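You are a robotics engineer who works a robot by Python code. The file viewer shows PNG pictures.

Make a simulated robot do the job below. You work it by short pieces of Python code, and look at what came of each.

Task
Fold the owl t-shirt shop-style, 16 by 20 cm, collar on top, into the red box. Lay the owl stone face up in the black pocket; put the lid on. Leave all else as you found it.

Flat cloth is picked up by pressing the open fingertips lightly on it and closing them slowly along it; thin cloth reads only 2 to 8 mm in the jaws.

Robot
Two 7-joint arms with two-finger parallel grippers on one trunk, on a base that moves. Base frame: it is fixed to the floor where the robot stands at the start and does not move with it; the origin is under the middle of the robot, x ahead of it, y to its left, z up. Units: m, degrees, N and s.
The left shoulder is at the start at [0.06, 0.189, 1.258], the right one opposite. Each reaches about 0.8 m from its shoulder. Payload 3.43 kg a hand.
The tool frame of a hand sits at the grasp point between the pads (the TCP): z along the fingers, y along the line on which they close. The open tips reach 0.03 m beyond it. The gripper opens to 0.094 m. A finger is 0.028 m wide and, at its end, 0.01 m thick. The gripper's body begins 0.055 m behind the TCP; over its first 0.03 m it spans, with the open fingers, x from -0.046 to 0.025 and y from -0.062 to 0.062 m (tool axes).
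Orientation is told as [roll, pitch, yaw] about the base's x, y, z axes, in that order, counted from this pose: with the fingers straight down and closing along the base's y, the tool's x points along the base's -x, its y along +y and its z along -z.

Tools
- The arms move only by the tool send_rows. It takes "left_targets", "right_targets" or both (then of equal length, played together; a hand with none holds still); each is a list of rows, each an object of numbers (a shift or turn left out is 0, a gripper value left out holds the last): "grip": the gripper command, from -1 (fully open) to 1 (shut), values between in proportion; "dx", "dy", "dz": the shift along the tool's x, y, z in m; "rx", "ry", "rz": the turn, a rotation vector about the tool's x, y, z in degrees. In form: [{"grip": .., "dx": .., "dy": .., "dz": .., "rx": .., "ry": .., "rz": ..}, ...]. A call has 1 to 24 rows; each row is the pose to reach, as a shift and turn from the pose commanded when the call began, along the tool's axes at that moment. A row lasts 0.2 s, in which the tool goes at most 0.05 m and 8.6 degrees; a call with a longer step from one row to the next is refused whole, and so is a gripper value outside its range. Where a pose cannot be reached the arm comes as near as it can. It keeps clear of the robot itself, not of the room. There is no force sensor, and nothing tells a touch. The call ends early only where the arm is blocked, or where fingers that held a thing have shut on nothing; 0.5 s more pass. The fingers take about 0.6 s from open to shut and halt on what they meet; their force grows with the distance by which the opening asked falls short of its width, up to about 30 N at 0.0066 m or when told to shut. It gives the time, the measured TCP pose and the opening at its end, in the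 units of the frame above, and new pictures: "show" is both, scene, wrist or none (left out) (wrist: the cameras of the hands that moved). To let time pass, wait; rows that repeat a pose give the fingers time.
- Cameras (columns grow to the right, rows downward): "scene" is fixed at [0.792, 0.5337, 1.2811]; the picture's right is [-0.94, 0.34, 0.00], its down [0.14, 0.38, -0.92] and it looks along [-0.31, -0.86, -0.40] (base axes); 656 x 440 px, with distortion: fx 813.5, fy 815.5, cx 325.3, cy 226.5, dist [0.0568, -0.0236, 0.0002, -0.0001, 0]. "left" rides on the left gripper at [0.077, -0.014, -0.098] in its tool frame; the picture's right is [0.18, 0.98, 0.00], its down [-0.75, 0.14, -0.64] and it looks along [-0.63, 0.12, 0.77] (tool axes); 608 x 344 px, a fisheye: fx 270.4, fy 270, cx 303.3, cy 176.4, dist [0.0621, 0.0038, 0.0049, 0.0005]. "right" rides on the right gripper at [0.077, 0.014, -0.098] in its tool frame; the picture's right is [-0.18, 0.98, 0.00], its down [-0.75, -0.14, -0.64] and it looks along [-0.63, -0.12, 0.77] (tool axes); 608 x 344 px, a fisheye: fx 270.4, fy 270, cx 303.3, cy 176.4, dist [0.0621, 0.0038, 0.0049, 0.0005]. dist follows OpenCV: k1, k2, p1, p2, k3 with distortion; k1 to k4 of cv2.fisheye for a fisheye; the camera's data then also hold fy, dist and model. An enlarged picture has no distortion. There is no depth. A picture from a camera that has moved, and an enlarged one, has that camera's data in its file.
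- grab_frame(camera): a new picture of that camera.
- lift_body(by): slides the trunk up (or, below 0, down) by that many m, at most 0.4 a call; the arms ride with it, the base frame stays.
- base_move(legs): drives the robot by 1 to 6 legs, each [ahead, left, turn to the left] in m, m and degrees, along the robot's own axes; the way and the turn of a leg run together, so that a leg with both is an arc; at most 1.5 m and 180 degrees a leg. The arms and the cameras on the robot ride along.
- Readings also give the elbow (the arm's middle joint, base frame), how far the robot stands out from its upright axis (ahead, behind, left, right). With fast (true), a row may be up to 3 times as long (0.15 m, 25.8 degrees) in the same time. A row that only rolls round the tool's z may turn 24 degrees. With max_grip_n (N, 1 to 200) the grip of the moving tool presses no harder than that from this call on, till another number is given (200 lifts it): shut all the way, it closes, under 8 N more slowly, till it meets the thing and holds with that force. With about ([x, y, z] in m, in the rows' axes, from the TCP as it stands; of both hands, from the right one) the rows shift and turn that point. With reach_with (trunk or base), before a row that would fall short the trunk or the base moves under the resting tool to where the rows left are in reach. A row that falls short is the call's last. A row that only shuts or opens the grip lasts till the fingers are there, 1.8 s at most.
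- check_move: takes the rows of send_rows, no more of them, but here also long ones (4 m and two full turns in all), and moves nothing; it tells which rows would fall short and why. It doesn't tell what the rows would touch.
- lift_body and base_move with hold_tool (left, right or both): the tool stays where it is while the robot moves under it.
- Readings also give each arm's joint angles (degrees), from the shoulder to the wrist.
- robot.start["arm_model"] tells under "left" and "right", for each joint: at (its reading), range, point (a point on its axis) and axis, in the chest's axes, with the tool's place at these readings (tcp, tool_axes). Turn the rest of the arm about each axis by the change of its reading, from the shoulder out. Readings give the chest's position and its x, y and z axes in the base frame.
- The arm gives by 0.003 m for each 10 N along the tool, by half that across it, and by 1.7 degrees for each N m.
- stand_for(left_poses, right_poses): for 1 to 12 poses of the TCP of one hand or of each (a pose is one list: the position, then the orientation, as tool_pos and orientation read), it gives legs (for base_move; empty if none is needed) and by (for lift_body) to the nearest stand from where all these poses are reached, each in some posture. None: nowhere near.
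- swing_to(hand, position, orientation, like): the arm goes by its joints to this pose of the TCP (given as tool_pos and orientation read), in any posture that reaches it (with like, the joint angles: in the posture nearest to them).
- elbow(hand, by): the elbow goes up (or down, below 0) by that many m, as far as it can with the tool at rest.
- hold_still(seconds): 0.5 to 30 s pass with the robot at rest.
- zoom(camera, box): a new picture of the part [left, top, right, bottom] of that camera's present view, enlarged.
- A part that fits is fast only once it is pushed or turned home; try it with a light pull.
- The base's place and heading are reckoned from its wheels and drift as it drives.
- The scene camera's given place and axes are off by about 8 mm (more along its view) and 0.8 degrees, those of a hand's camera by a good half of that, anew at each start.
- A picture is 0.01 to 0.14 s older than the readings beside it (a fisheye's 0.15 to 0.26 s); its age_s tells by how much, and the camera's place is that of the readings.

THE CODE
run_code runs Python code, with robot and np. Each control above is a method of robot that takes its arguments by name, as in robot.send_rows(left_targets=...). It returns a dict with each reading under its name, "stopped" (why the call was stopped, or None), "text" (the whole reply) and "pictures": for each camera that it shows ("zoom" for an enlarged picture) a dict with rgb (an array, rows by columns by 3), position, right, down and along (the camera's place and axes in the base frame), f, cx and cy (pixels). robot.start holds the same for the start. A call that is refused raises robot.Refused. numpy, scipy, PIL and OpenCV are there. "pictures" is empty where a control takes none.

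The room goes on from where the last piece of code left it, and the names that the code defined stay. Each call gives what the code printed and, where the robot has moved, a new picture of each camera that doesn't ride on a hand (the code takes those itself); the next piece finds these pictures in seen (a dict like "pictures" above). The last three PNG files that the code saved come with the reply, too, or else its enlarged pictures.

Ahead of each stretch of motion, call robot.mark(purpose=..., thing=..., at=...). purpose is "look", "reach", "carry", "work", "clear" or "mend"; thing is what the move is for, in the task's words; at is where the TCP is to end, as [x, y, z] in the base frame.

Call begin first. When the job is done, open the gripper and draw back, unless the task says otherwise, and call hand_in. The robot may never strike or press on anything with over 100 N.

Request:
begin()

```text
The code runs in /workdir/runs/start0.
time_s: 0.0
left_tool_pos: [0.3899, 0.131, 1.1312]
left_orientation: [0.0, 0.6, -0.1]
left_gripper_width: 0.0941
left_joint angles: [-9.9, 12.6, 17.9, 112.5, 0.2, 37.6, 9.7]
left_elbow: [0.203, 0.1639, 1.5319]
right_tool_pos: [0.3315, -0.1198, 1.0981]
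right_orientation: [0.1, -0.4, 0.0]
right_gripper_width: 0.0941
right_joint angles: [-14.4, 11.6, 16.3, 128.4, -0.1, 23.2, 14.4]
right_elbow: [0.193, -0.155, 1.5381]
trunk travel left (down, up): [-0.83, 0.16]
robot x, y, heading: [0.0002, 0.001, 0.0]
stands out: [0.44, 0.23, 0.26, 0.27]
chest position: [0.0015, -0.0001, 1.2575]
chest axes: [[1.0, 0.0, -0.0011], [0.0, 1.0, 0.0], [0.0011, 0.0, 1.0]]
at 0 s; pictures: scene
```

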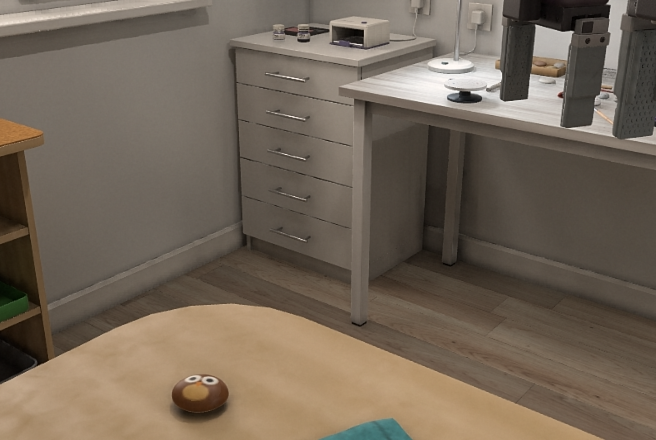

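```python
import json
from PIL import Image
print(robot.start.keys())
print(json.dumps(robot.start['arm_model']))
for c in ['left','right']:
    r=robot.grab_frame(camera=c)
    p=r['pictures'][c]
    print({k:v for k,v in p.items() if k!='rgb'})
    Image.fromarray(p['rgb']).resize((1216,688),Image.LANCZOS).save(c+'.png')
print(r['text'])
```

```text
dict_keys(['stopped', 'text', 'time_s', 'left_tool_pos', 'left_orientation', 'left_gripper_width', 'left_joint angles', 'left_elbow', 'right_tool_pos', 'right_orientation', 'right_gripper_width', 'right_joint angles', 'right_elbow', 'trunk travel left (down, up)', 'robot x, y, heading', 'stands out', 'chest position', 'chest axes', 'pictures', 'arm_model'])
{"left": {"at": [-9.92, 12.59, 17.87, 112.51, 0.19, 37.57, 9.69], "range": [[-129.0, 129.0], [-18.0, 155.0], [-26.0, 95.0], [2.0, 147.0], [-164.0, 164.0], [-115.0, 55.0], [-172.0, 172.0]], "point": [[0.0587, 0.1888, -0.0995], [0.0586, 0.1888, 0.0005], [0.0925, 0.1828, 0.1555], [0.2011, 0.1638, 0.2748], [0.2797, 0.1501, 0.2267], [0.389, 0.131, 0.08], [0.3884, 0.131, 0.01]], "axis": [[-0.0011, 0.0, 1.0], [0.1722, 0.9851, 0.0002], [0.1722, 0.9851, 0.0002], [0.1722, 0.9851, 0.0002], [-0.5941, 0.1037, 0.7977], [0.1696, 0.9855, -0.0018], [0.0085, 0.0003, 1.0]], "slides": [false, false, false, false, false, false, false], "tcp": [0.3873, 0.1309, -0.125], "tool_axes": [[-1.0, 0.0013, 0.0085], [0.0013, 1.0, -0.0004], [-0.0085, -0.0003, -1.0]]}, "right": {"at": [-14.41, 11.62, 16.27, 128.45, -0.09, 23.18, 14.45], "range": [[-129.0, 129.0], [-18.0, 155.0], [-26.0, 95.0], [2.0, 147.0], [-164.0, 164.0], [-115.0, 55.0], [-172.0, 172.0]], "point": [[0.0587, -0.1889, -0.0995], [0.0586, -0.1889, 0.0005], [0.0894, -0.1809, 0.156], [0.1908, -0.1548, 0.2802], [0.2553, -0.1383, 0.2149], [0.327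, -0.1199, 0.0466], [0.3277, -0.1198, -0.0234]], "axis": [[0.0011, 0.0, -1.0], [-0.2488, 0.9686, -0.0003], [-0.2488, 0.9686, -0.0003], [-0.2488, 0.9686, -0.0003], [0.3898, 0.0999, -0.9155], [-0.2501, 0.9682, -0.0009], [0.0094, 0.0015, -1.0]], "slides": [false, false, false, false, false, false, false], "tcp": [0.3289, -0.1196, -0.1584], "tool_axes": [[-1.0, -0.0007, -0.0094], [-0.0007, 1.0, 0.0015], [0.0094, 0.0015, -1.0]]}}
{'position': array([0.3152, 0.117 , 1.2311]), 'right': array([-0.1817,  0.9834,  0.0021]), 'down': array([0.761 , 0.1393, 0.6336]), 'along': array([ 0.6229,  0.1167, -0.7736]), 'f': 270.4, 'cx': 303.3, 'cy': 176.4, 'fy': 270.0, 'dist': array([0.0621, 0.0038, 0.0049, 0.0005]), 'model': 'fisheye', 'age_s': 0.236}
{'position': array([ 0.2538, -0.1047,  1.1955]), 'right': array([0.1845, 0.9828, 0.0033]), 'down': array([ 0.7491, -0.1428,  0.6469]), 'along': array([ 0.6362, -0.1169, -0.7627]), 'f': 270.4, 'cx': 303.3, 'cy': 176.4, 'fy': 270.0, 'dist': array([0.0621, 0.0038, 0.0049, 0.0005]), 'model': 'fisheye', 'age_s': 0.186}
taken
at 0 s; pictures: left.png, right.png
```

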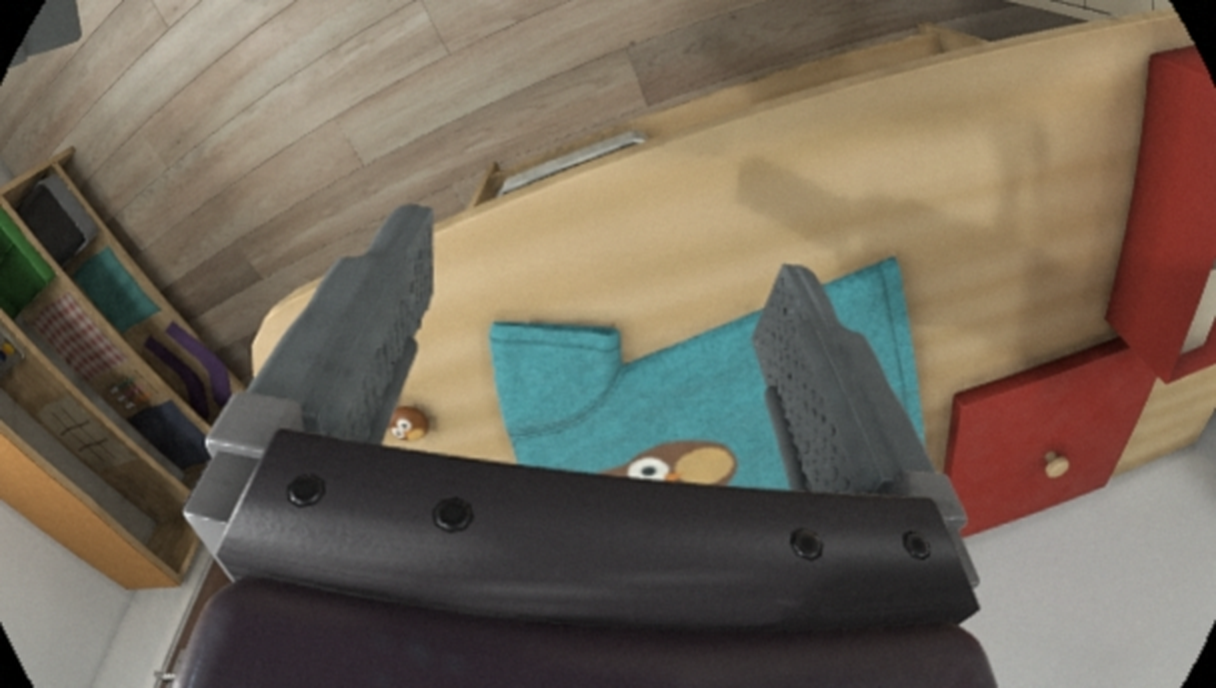

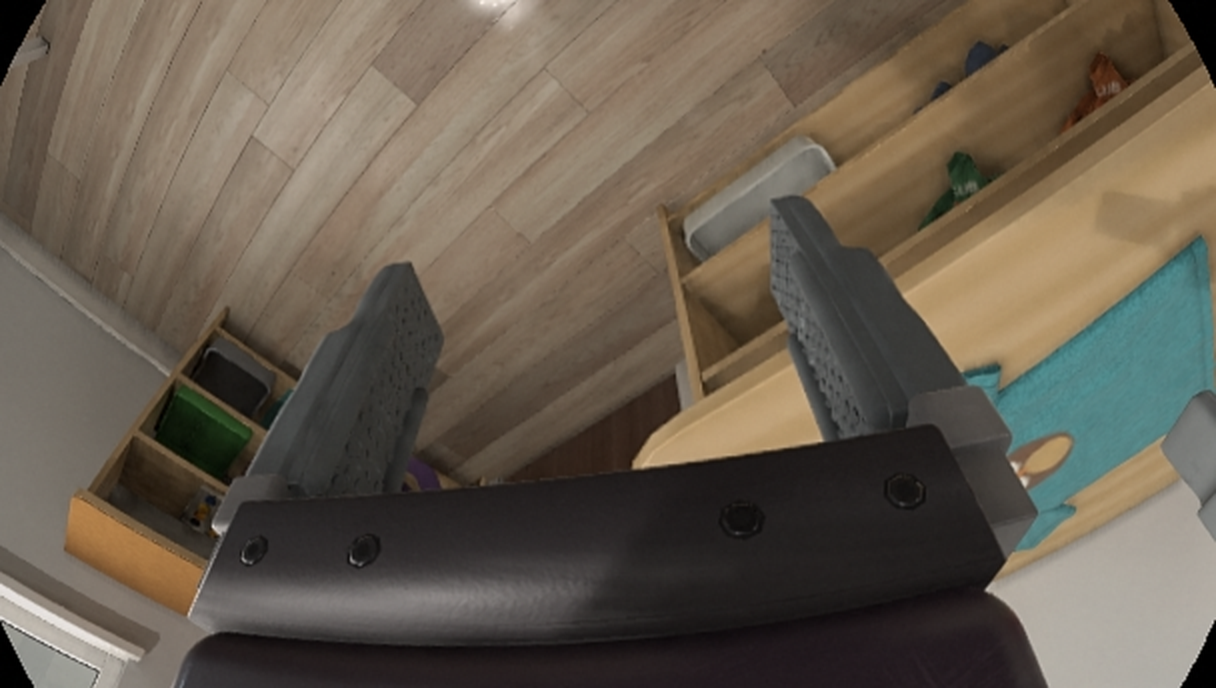

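```python
import cv2
from scipy.spatial.transform import Rotation as Rot
def ray(p,u,v):
    K=np.array([[p['f'],0,p['cx']],[0,p.get('fy',p['f']),p['cy']],[0,0,1.]])
    pt=np.array([[[u,v]]],float)
    if p.get('model')=='fisheye':
        x=(u-K[0,2])/K[0,0]; y=(v-K[1,2])/K[1,1]
        td=np.hypot(x,y); k=p['dist']; t=td
        for i in range(20):
            f=t*(1+k[0]*t**2+k[1]*t**4+k[2]*t**6+k[3]*t**8)-td
            t-=f/(1+3*k[0]*t**2+5*k[1]*t**4+7*k[2]*t**6+9*k[3]*t**8)
        d=np.array([x/max(td,1e-9)*np.sin(t),y/max(td,1e-9)*np.sin(t),np.cos(t)])
    else:
        if p.get('dist') is not None:
            x,y=cv2.undistortPoints(pt,K,np.array(p['dist'],float))[0,0]
        else:
            x=(u-K[0,2])/K[0,0]; y=(v-K[1,2])/K[1,1]
        d=np.array([x,y,1.])
    d=d[0]*np.array(p['right'])+d[1]*np.array(p['down'])+d[2]*np.array(p['along'])
    return np.array(p['position'],float),d/np.linalg.norm(d)
def onz(p,u,v,z):
    o,d=ray(p,u,v); return o+d*(z-o[2])/d[2]
def tri(*obs):
    A=np.zeros((3,3));b=np.zeros(3);rs=[]
    for p,u,v in obs:
        o,d=ray(p,u,v);M=np.eye(3)-np.outer(d,d);A+=M;b+=M@o;rs.append((o,M))
    X=np.linalg.solve(A,b)
    return X,[round(float(np.linalg.norm(M@(X-o))),4) for o,M in rs]
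def proj(p,X):
    X=np.atleast_2d(X)-np.array(p['position'])
    c=np.stack([X@np.array(p['right']),X@np.array(p['down']),X@np.array(p['along'])],1)
    fy=p.get('fy',p['f'])
    if p.get('model')=='fisheye':
        r=np.hypot(c[:,0],c[:,1]);t=np.arctan2(r,c[:,2]);k=p['dist']
        td=t*(1+k[0]*t**2+k[1]*t**4+k[2]*t**6+k[3]*t**8)
        x=c[:,0]/np.maximum(r,1e-9)*td;y=c[:,1]/np.maximum(r,1e-9)*td
    else:
        x=c[:,0]/c[:,2];y=c[:,1]/c[:,2]
        if p.get('dist') is not None:
            k=p['dist'];r2=x*x+y*y;s=1+k[0]*r2+k[1]*r2**2+k[4]*r2**3
            x,y=x*s+2*k[2]*x*y+k[3]*(r2+2*x*x), y*s+k[2]*(r2+2*y*y)+2*k[3]*x*y
    return np.stack([p['f']*x+p['cx'],fy*y+p['cy']],1)
def ortho(p,z,x0,x1,y0,y1,ppm=1000,grid=0.05,name=None):
    # top view: up=+x, left=+y
    H=int((x1-x0)*ppm);W=int((y1-y0)*ppm)
    xs=x1-(np.arange(H)+.5)/ppm; ys=y1-(np.arange(W)+.5)/ppm
    XX,YY=np.meshgrid(xs,ys,indexing='ij')
    uv=proj(p,np.stack([XX.ravel(),YY.ravel(),np.full(XX.size,z)],1)).astype(np.float32)
    im=cv2.remap(p['rgb'],uv[:,0].reshape(H,W),uv[:,1].reshape(H,W),cv2.INTER_CUBIC)
    if grid:
        ov=im.copy()
        for x in np.arange(np.ceil(x0/grid)*grid,x1,grid):
            r=int((x1-x)*ppm);cv2.line(ov,(0,r),(W,r),(255,255,255),1)
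        for y in np.arange(np.ceil(y0/grid)*grid,y1,grid):
            c=int((y1-y)*ppm);cv2.line(ov,(c,0),(c,H),(255,255,255),1)
        im=cv2.addWeighted(im,.7,ov,.3,0)
        for x in np.arange(np.ceil(x0/grid)*grid,x1,grid):
            r=int((x1-x)*ppm);cv2.putText(im,'%.2f'%x,(0,r-2),0,.4,(255,255,0),1)
        for y in np.arange(np.ceil(y0/grid)*grid,y1,grid):
            c=int((y1-y)*ppm);cv2.putText(im,'%.2f'%y,(c+1,10),0,.4,(255,255,0),1)
    if name: Image.fromarray(im).save(name)
    return im
def cam(c): return robot.grab_frame(camera=c)['pictures'][c]
L0=cam('left');R0=cam('right');S0=cam('scene')
print({k:v for k,v in S0.items() if k!='rgb'})
print(tri((L0,204,211),(S0,200,390)))
z1=robot.zoom(camera='left',box=[420,0,608,300])['pictures']['zoom']
z2=robot.zoom(camera='left',box=[170,100,490,280])['pictures']['zoom']
z3=robot.zoom(camera='scene',box=[140,340,440,440])['pictures']['zoom']
print({k:v for k,v in z1.items() if k!='rgb'},z1['rgb'].shape)
```

```text
{'position': array([0.792 , 0.5337, 1.2811]), 'right': array([-0.9393,  0.3431,  0.    ]), 'down': array([ 0.1379,  0.3777, -0.9156]), 'along': array([-0.3141, -0.86  , -0.4021]), 'f': 813.5, 'cx': 325.3, 'cy': 226.5, 'fy': 815.5, 'dist': array([ 0.0568, -0.0236,  0.0002, -0.0001,  0.    ]), 'model': 'radial', 'age_s': 0.052}
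(array([ 0.69873142, -0.00136133,  0.9025924 ]), [0.0042, 0.0042])
{'position': array([0.3152, 0.117 , 1.2311]), 'right': array([-0.1817,  0.9834,  0.0021]), 'down': array([0.761 , 0.1393, 0.6336]), 'along': array([ 0.6229,  0.1167, -0.7736]), 'f': 209.1, 'cx': 159.4, 'cy': 448.3, 'age_s': 0.236} (608, 608, 3)
at 0 s; pictures: 007_zoom.png, 008_zoom.png, 009_zoom.png
```

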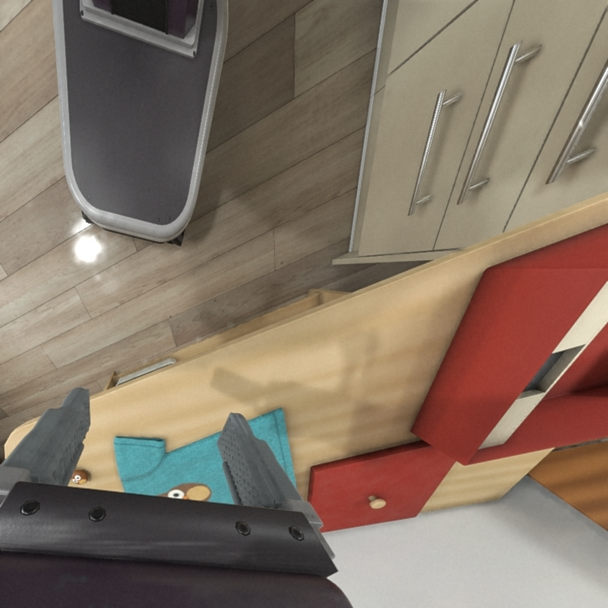

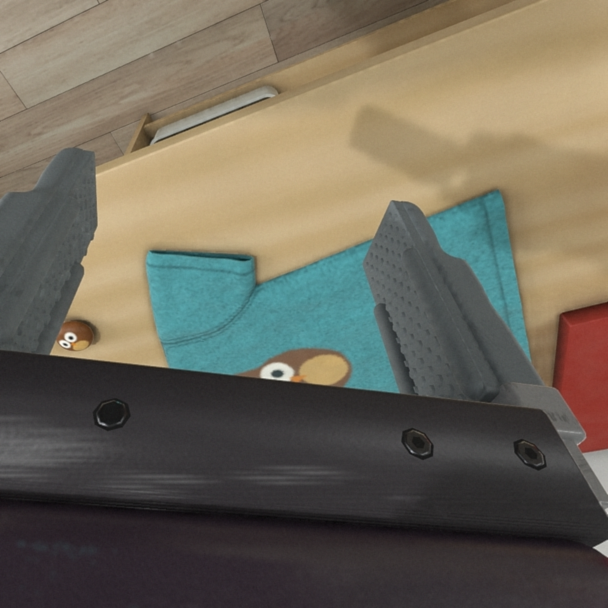

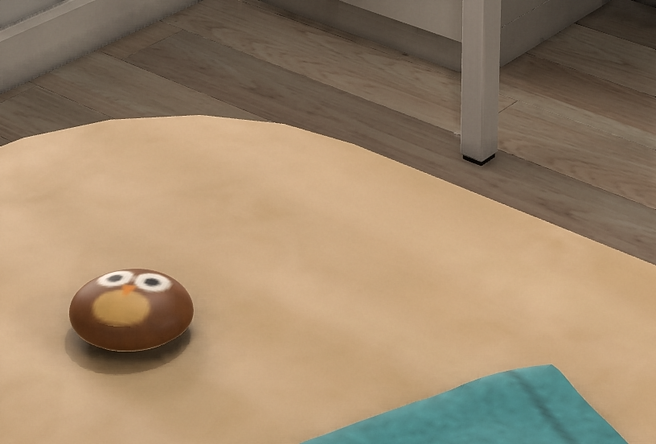

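```python
print(tri((L0,246,162),(S0,393,419)))
print(tri((L0,447,129),(R0,601,119)))
ortho(L0,0.89,0.25,1.15,-0.25,1.15,ppm=850,grid=0.1,name='a.png')
ortho(R0,0.89,0.25,1.15,-0.25,1.15,ppm=850,grid=0.1,name='b.png')
ortho(S0,0.89,0.25,1.15,-0.45,0.45,ppm=850,grid=0.1,name='c.png');
```

```text
(array([0.56985928, 0.07509666, 0.89968916]), [0.0001, 0.0001])
(array([0.45039314, 0.34754202, 0.91791427]), [0.0052, 0.0052])
at 0 s; pictures: a.png, b.png, c.png
```

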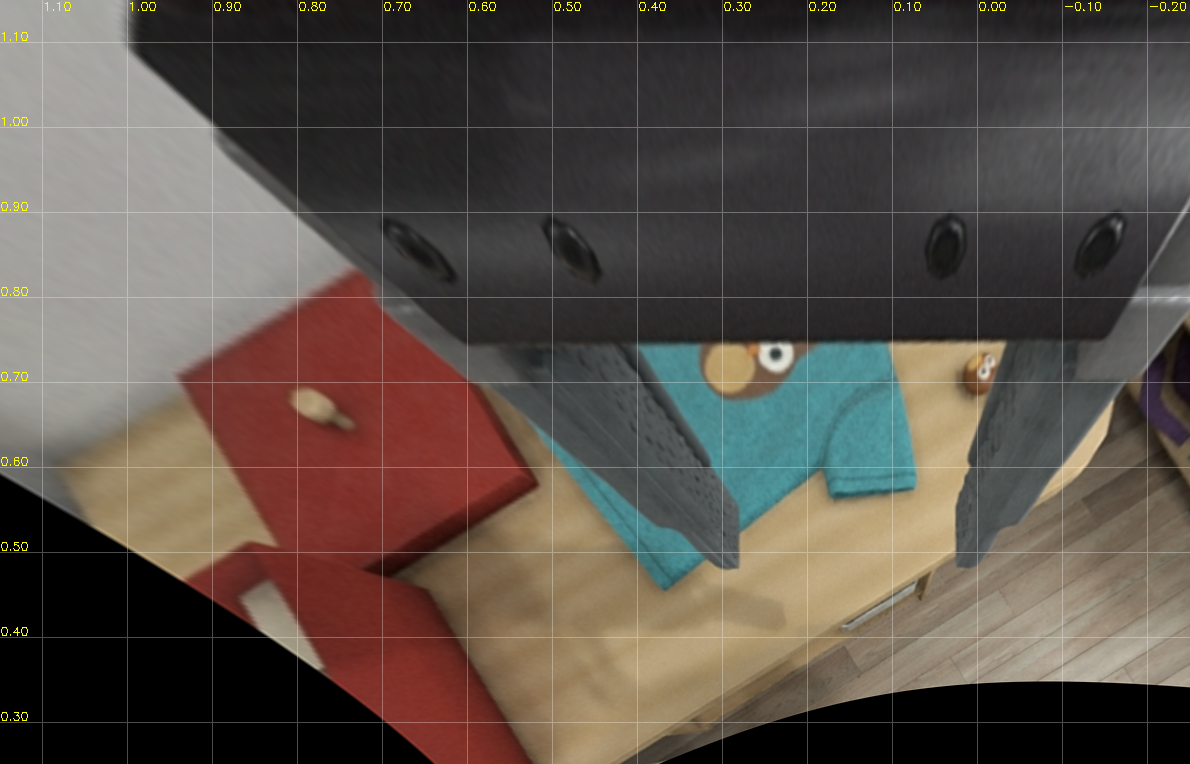

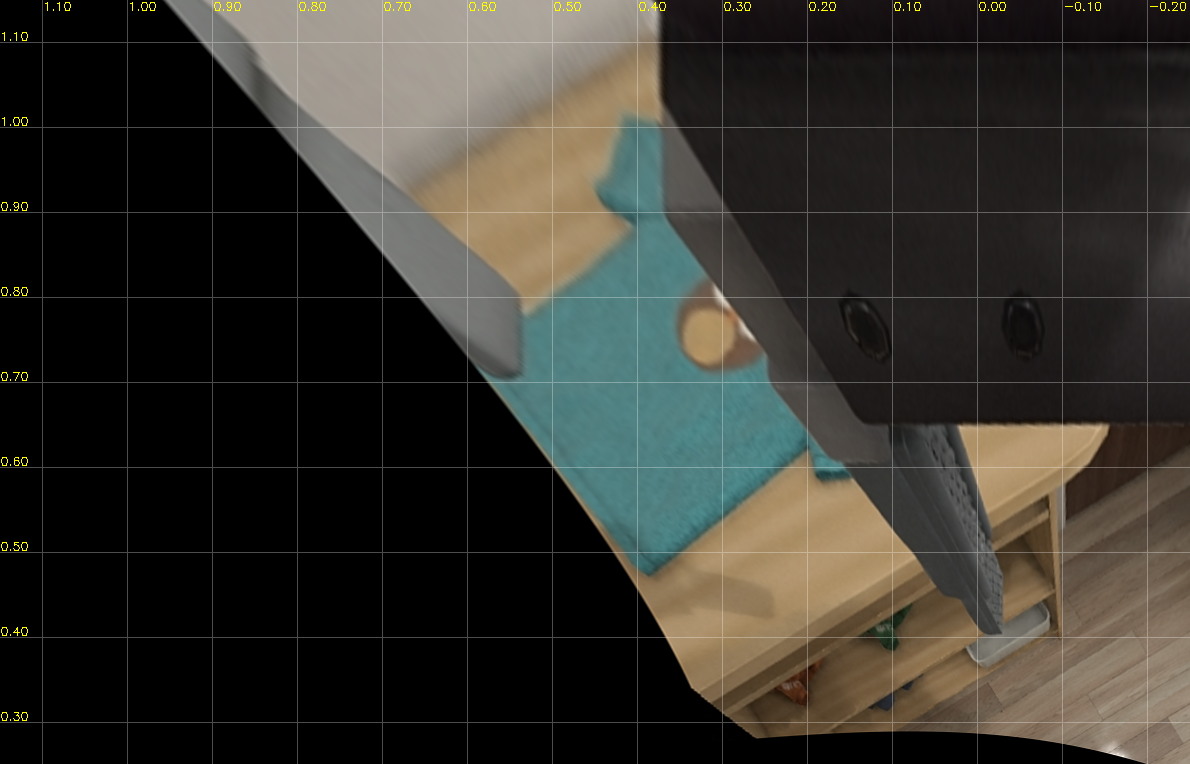

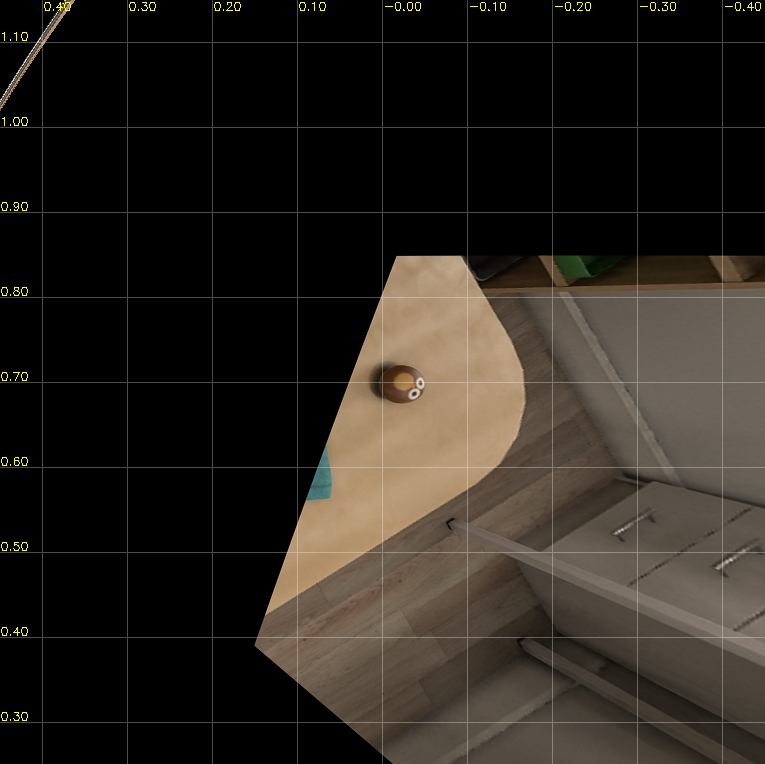

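```python
def zoom(c,box): return robot.zoom(camera=c,box=box)['pictures']['zoom']
za=zoom('left',[0,0,608,344]); zb=zoom('right',[0,0,608,344])
for z in (za,zb): print({k:v for k,v in z.items() if k!='rgb'},z['rgb'].shape)
ortho(z1,0.0,-0.4,1.1,-0.6,1.3,ppm=600,grid=0.1,name='a.png')
Image.fromarray(za['rgb']).save('b.png');Image.fromarray(zb['rgb']).save('c.png')
```

```text
{'position': array([0.3152, 0.117 , 1.2311]), 'right': array([-0.1817,  0.9834,  0.0021]), 'down': array([0.761 , 0.1393, 0.6336]), 'along': array([ 0.6229,  0.1167, -0.7736]), 'f': 141.7, 'cx': 303.8, 'cy': 303.8, 'age_s': 0.236} (608, 608, 3)
{'position': array([ 0.2538, -0.1047,  1.1955]), 'right': array([0.1845, 0.9828, 0.0033]), 'down': array([ 0.7491, -0.1428,  0.6469]), 'along': array([ 0.6362, -0.1169, -0.7627]), 'f': 141.7, 'cx': 303.8, 'cy': 303.8, 'age_s': 0.186} (608, 608, 3)
at 0 s; pictures: a.png, b.png, c.png
```

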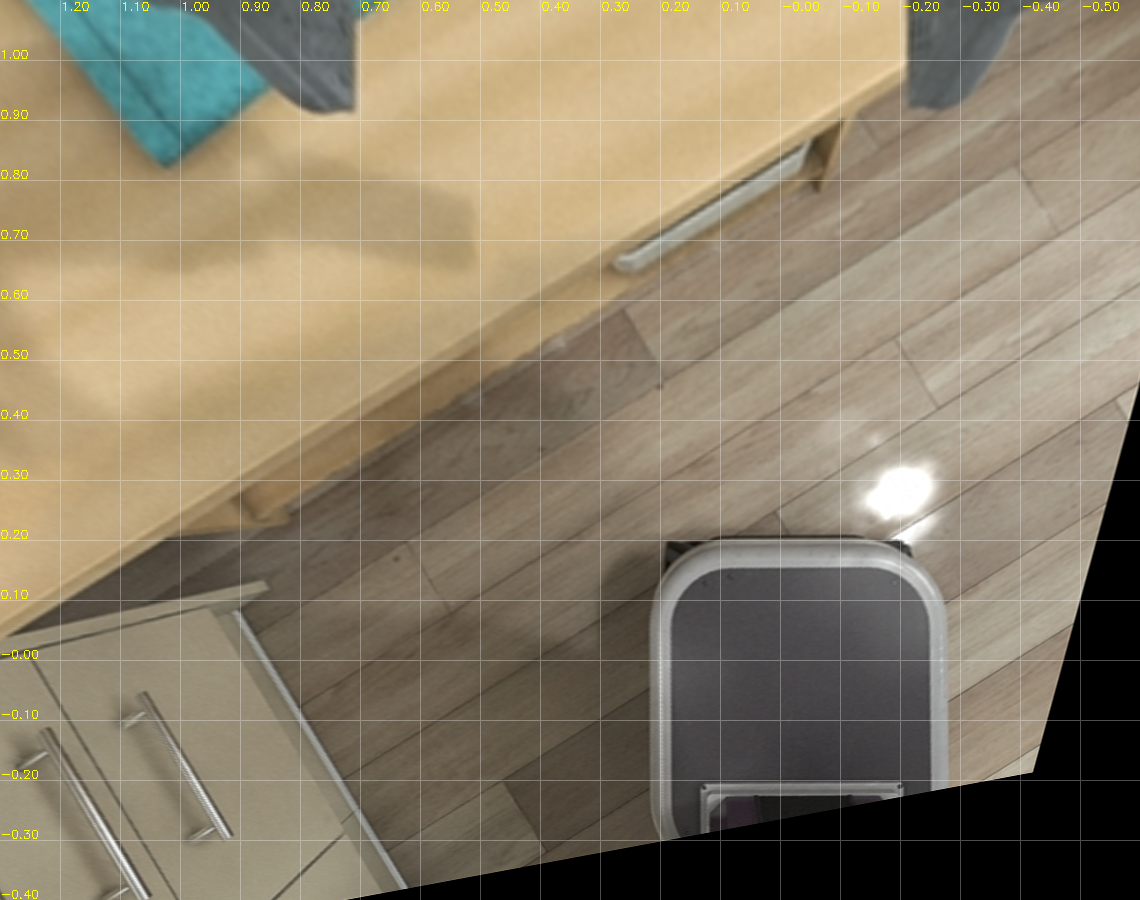

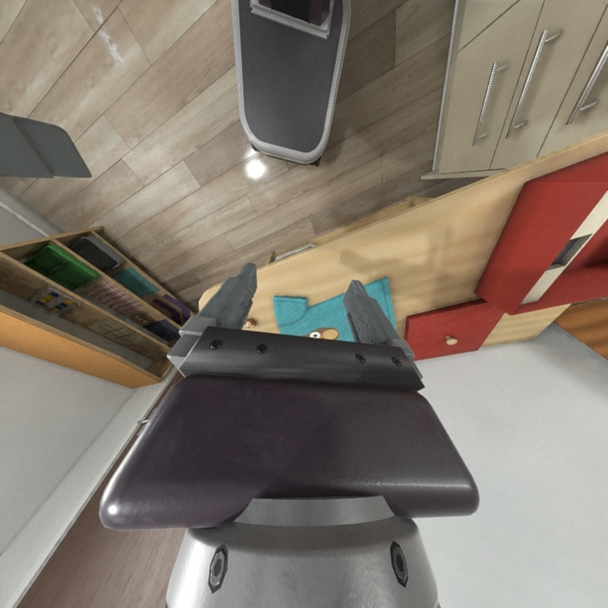

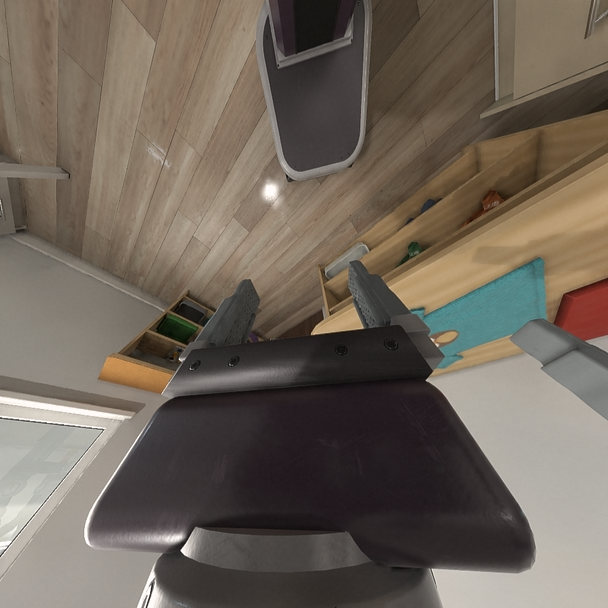

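```python
th=np.radians(32.0)
U=np.array([np.cos(th),np.sin(th),0]);V=np.array([-np.sin(th),np.cos(th),0])
tgt=0.285*U-0.11*V
A=np.array([[np.sin(th),-(1-np.cos(th))],[1-np.cos(th),np.sin(th)]])/th
al=np.linalg.solve(A,tgt[:2]);print(tgt,al)
robot.mark(purpose='reach',thing='owl t-shirt',at=list(tgt+0.39*U+0.13*V+[0,0,1.13]))
r=robot.base_move(legs=[[float(al[0]),float(al[1]),32.0]])
print(r['text'])
L1=cam('left');R1=cam('right')
zl=zoom('left',[0,0,608,344]); zr=zoom('right',[0,0,608,344])
Image.fromarray(L1['rgb'][::-1,::-1]).resize((1216,688),Image.LANCZOS).save('a.png')
Image.fromarray(R1['rgb'][::-1,::-1]).resize((1216,688),Image.LANCZOS).save('b.png')
Image.fromarray(zl['rgb'][::-1,::-1]).resize((912,912),Image.LANCZOS).save('c.png')
```

```text
[0.29998483 0.0577417  0.        ] [ 0.3082707  -0.02753867]
time_s: 2.8
left_tool_pos: [0.5664, 0.3781, 1.1313]
left_orientation: [0.0, 0.7, 32.1]
left_gripper_width: 0.0941
left_joint angles: [-9.9, 12.5, 17.9, 112.6, 0.2, 37.6, 9.7]
left_elbow: [0.39, 0.306, 1.5321]
right_tool_pos: [0.6507, 0.1349, 1.0981]
right_orientation: [0.1, -0.3, 32.2]
right_gripper_width: 0.0941
right_joint angles: [-14.4, 11.6, 16.3, 128.5, -0.1, 23.2, 14.4]
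right_elbow: [0.5521, 0.0309, 1.538]
trunk travel left (down, up): [-0.83, 0.16]
robot x, y, heading: [0.3044, 0.0575, 32.3]
stands out: [0.44, 0.26, 0.26, 0.27]
chest position: [0.3078, 0.0606, 1.2575]
chest axes: [[0.8462, 0.5329, -0.0015], [-0.5329, 0.8462, -0.0001], [0.0012, 0.0009, 1.0]]
at 3 s; pictures: scene, a.png, b.png, c.png
```

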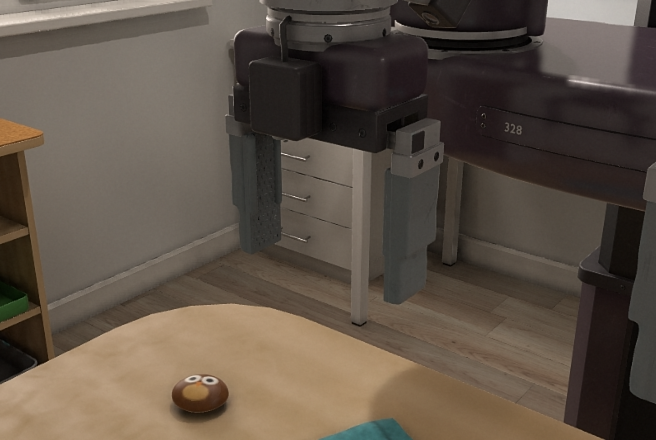

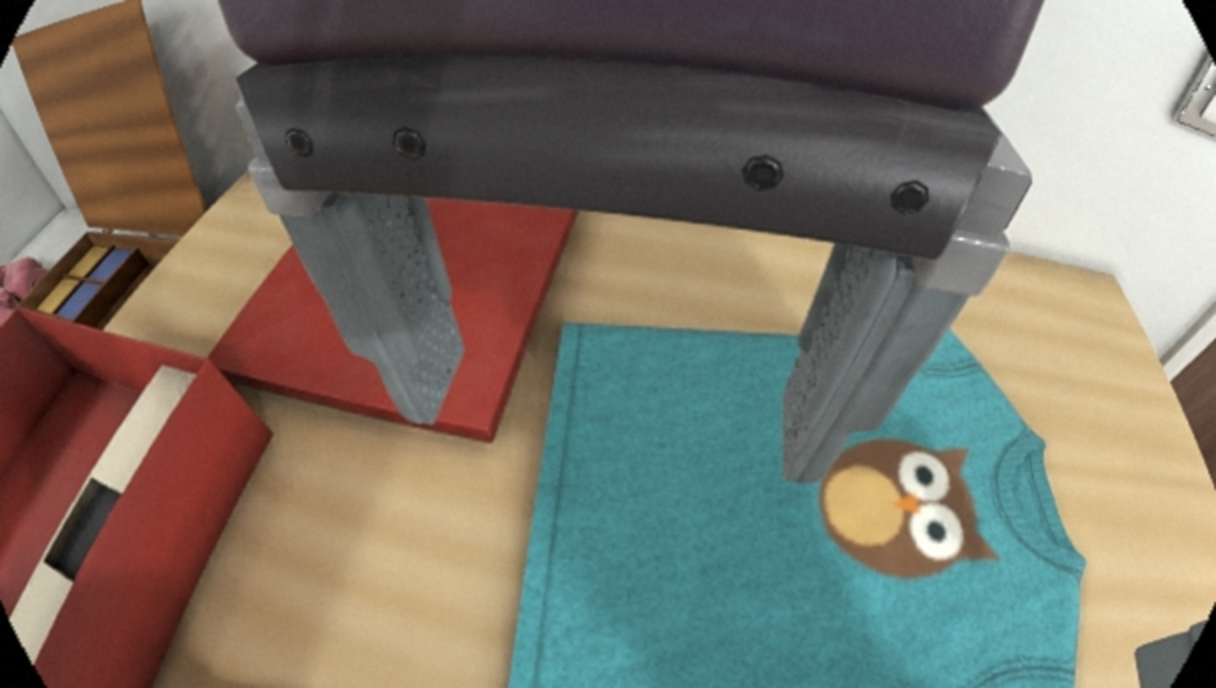

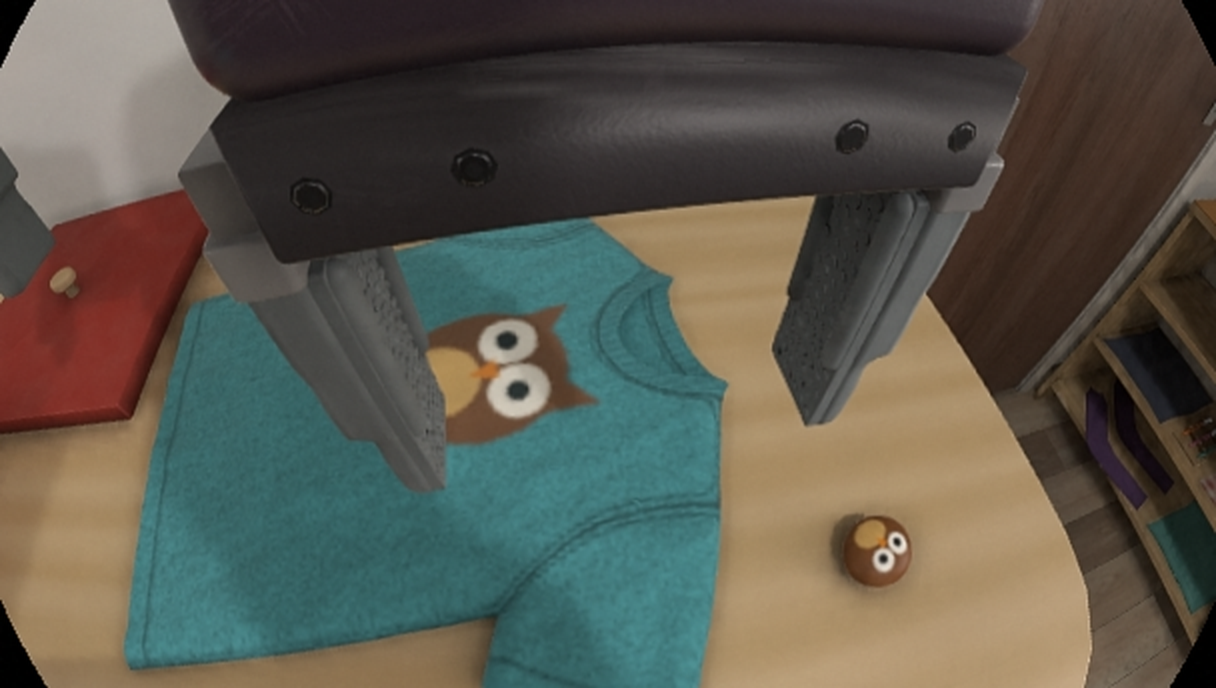

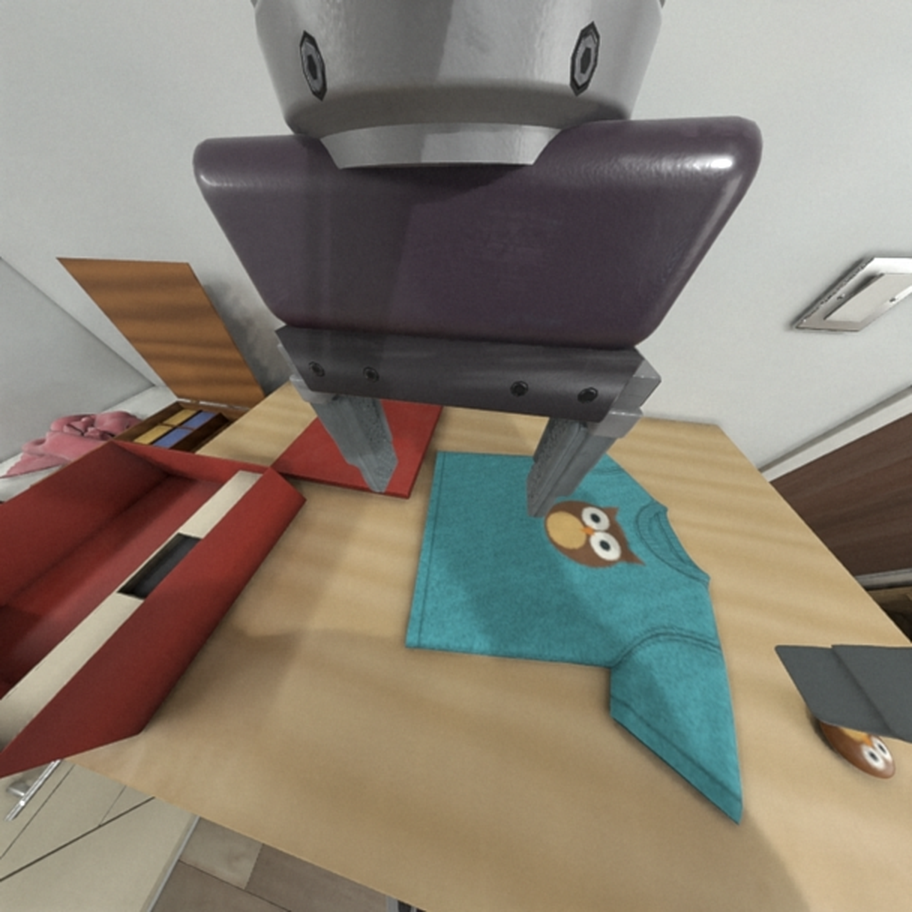

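```python
TH=32.2
RW=Rot.from_euler('z',TH,degrees=True).as_matrix()  # work -> base
def W(p):
    q=dict(p)
    for k in ('position','right','down','along'): q[k]=RW.T@np.array(p[k])
    return q
def camw(c): return W(cam(c))
def zoomw(c,b): return W(zoom(c,b))
def show(p,name,s=1.5):
    im=Image.fromarray(p['rgb'][::-1,::-1]); im.resize((int(im.width*s),int(im.height*s)),Image.LANCZOS).save(name)
L1w,R1w,zlw,zrw=W(L1),W(R1),W(zl),W(zr)
def rot(p,u,v,s=2): 
    h,w=p['rgb'].shape[:2]; return (p,w-1-((u+.5)/s-.5),h-1-((v+.5)/s-.5))
print('eye far',tri(rot(L1w,924,476),rot(R1w,507,341)))
print('eye near',tri(rot(L1w,936,531),rot(R1w,518,390)))
print('collar near',tri(rot(L1w,1085,567),rot(R1w,728,384)))
print('collar far',tri(rot(L1w,1045,441),rot(R1w,672,277)))
print('hem far',tri(rot(L1w,563,324),rot(R1w,190,304)))
print('hem near',tri(rot(zlw,406,647,1.5),rot(R1w,127,668)))
print('lid corner',tri(rot(L1w,492,440),rot(R1w,130,419)))
zc=zoomw('right',[230,130,330,230]);show(zc,'b.png')
zd=zoomw('right',[480,0,600,100]);show(zd,'c.png')
a=ortho(zlw,0.90,0.4,1.15,-0.55,0.65,ppm=1000,grid=0.05,name='a.png')
```

```text
eye far (array([ 0.78333016, -0.19058757,  0.91016581]), [0.0051, 0.0051])
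eye near (array([ 0.74258191, -0.19484349,  0.90931294]), [0.0046, 0.0046])
collar near (array([ 0.72491062, -0.33027066,  0.90150248]), [0.0063, 0.0063])
collar far (array([ 0.83063848, -0.31999867,  0.90160534]), [0.0059, 0.0059])
hem far (array([0.87004762, 0.08518495, 0.91601875]), [0.0061, 0.0061])
hem near (array([0.5835483 , 0.05396259, 0.91420182]), [0.0027, 0.0027])
lid corner (array([0.76330661, 0.11105461, 0.90970715]), [0.004, 0.004])
at 3 s; pictures: b.png, c.png, a.png
```

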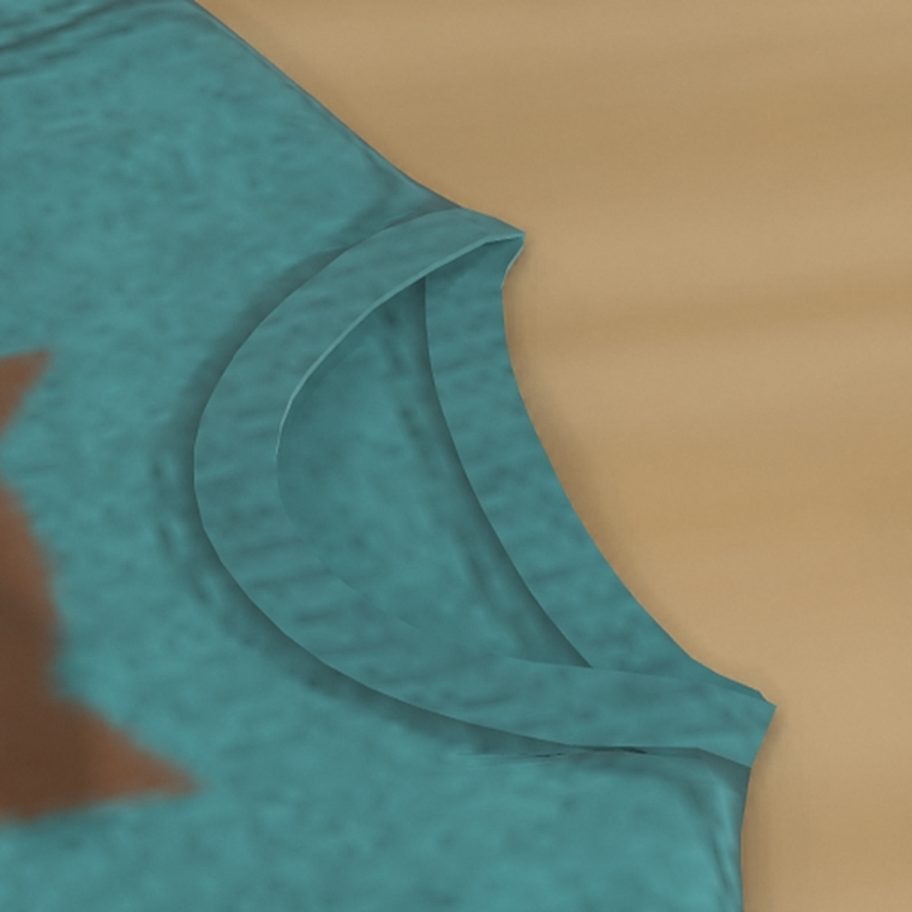

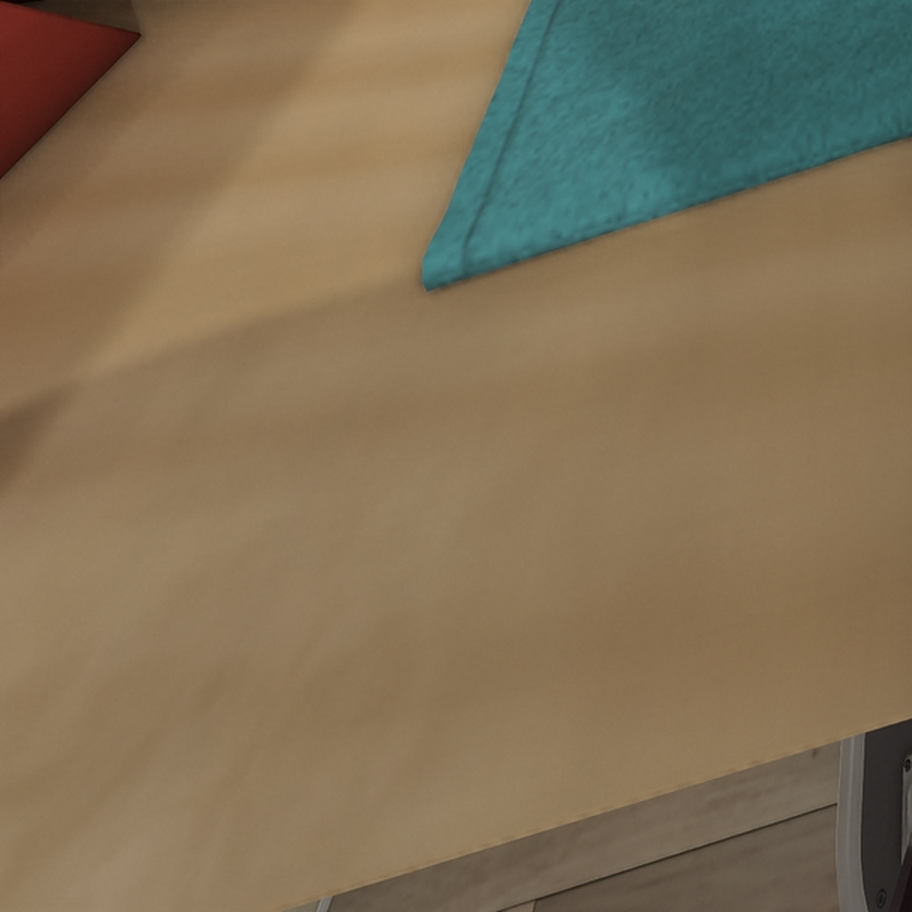

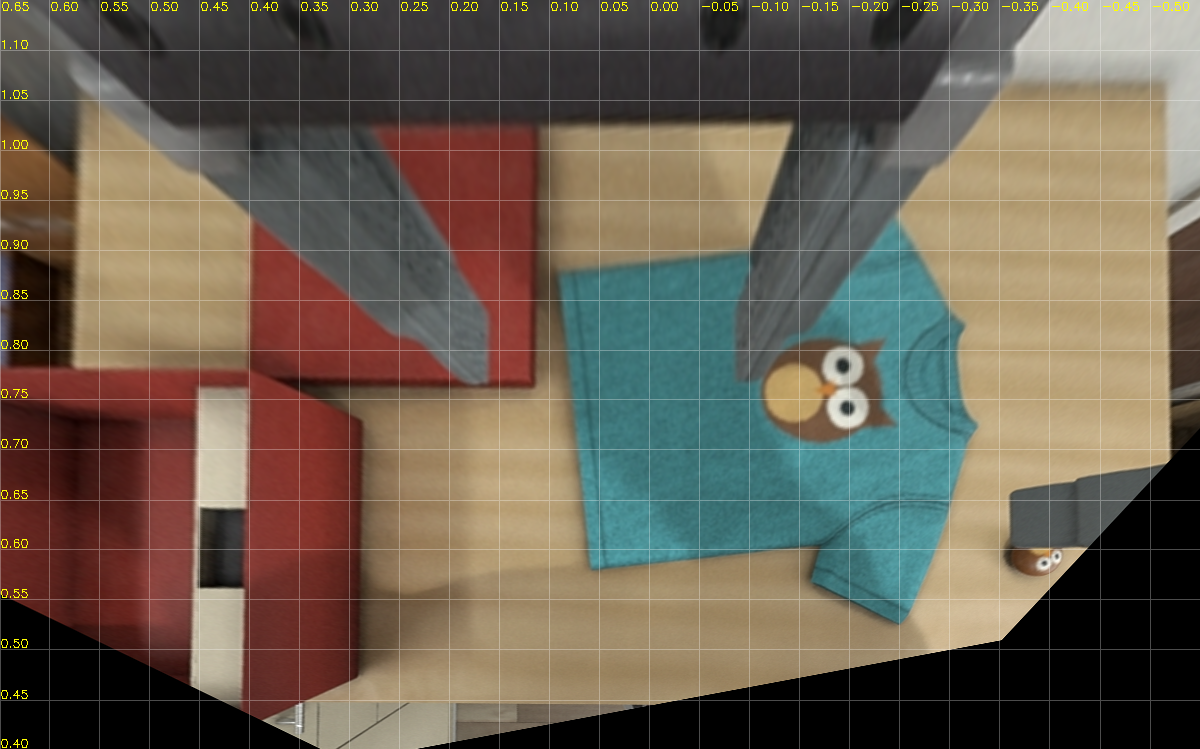

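```python
zbx=zoomw('left',[440,0,608,230]);show(zbx,'a.png')
print({k:v for k,v in zbx.items() if k!='rgb'})
ortho(zrw,0.90,0.4,1.15,-0.55,0.65,ppm=1000,grid=0.05,name='b.png')
zs=zoomw('left',[80,100,260,240]);show(zs,'c.png')
```

```text
{'position': array([0.60615371, 0.00342129, 1.231     ]), 'right': array([-0.18164118,  0.98333609,  0.0023    ]), 'down': array([0.76137545, 0.13918936, 0.6332    ]), 'along': array([ 0.62232206,  0.1167338 , -0.774     ]), 'f': 247.9, 'cx': 76.1, 'cy': 531.5, 'age_s': 0.246}
at 3 s; pictures: a.png, b.png, c.png
```

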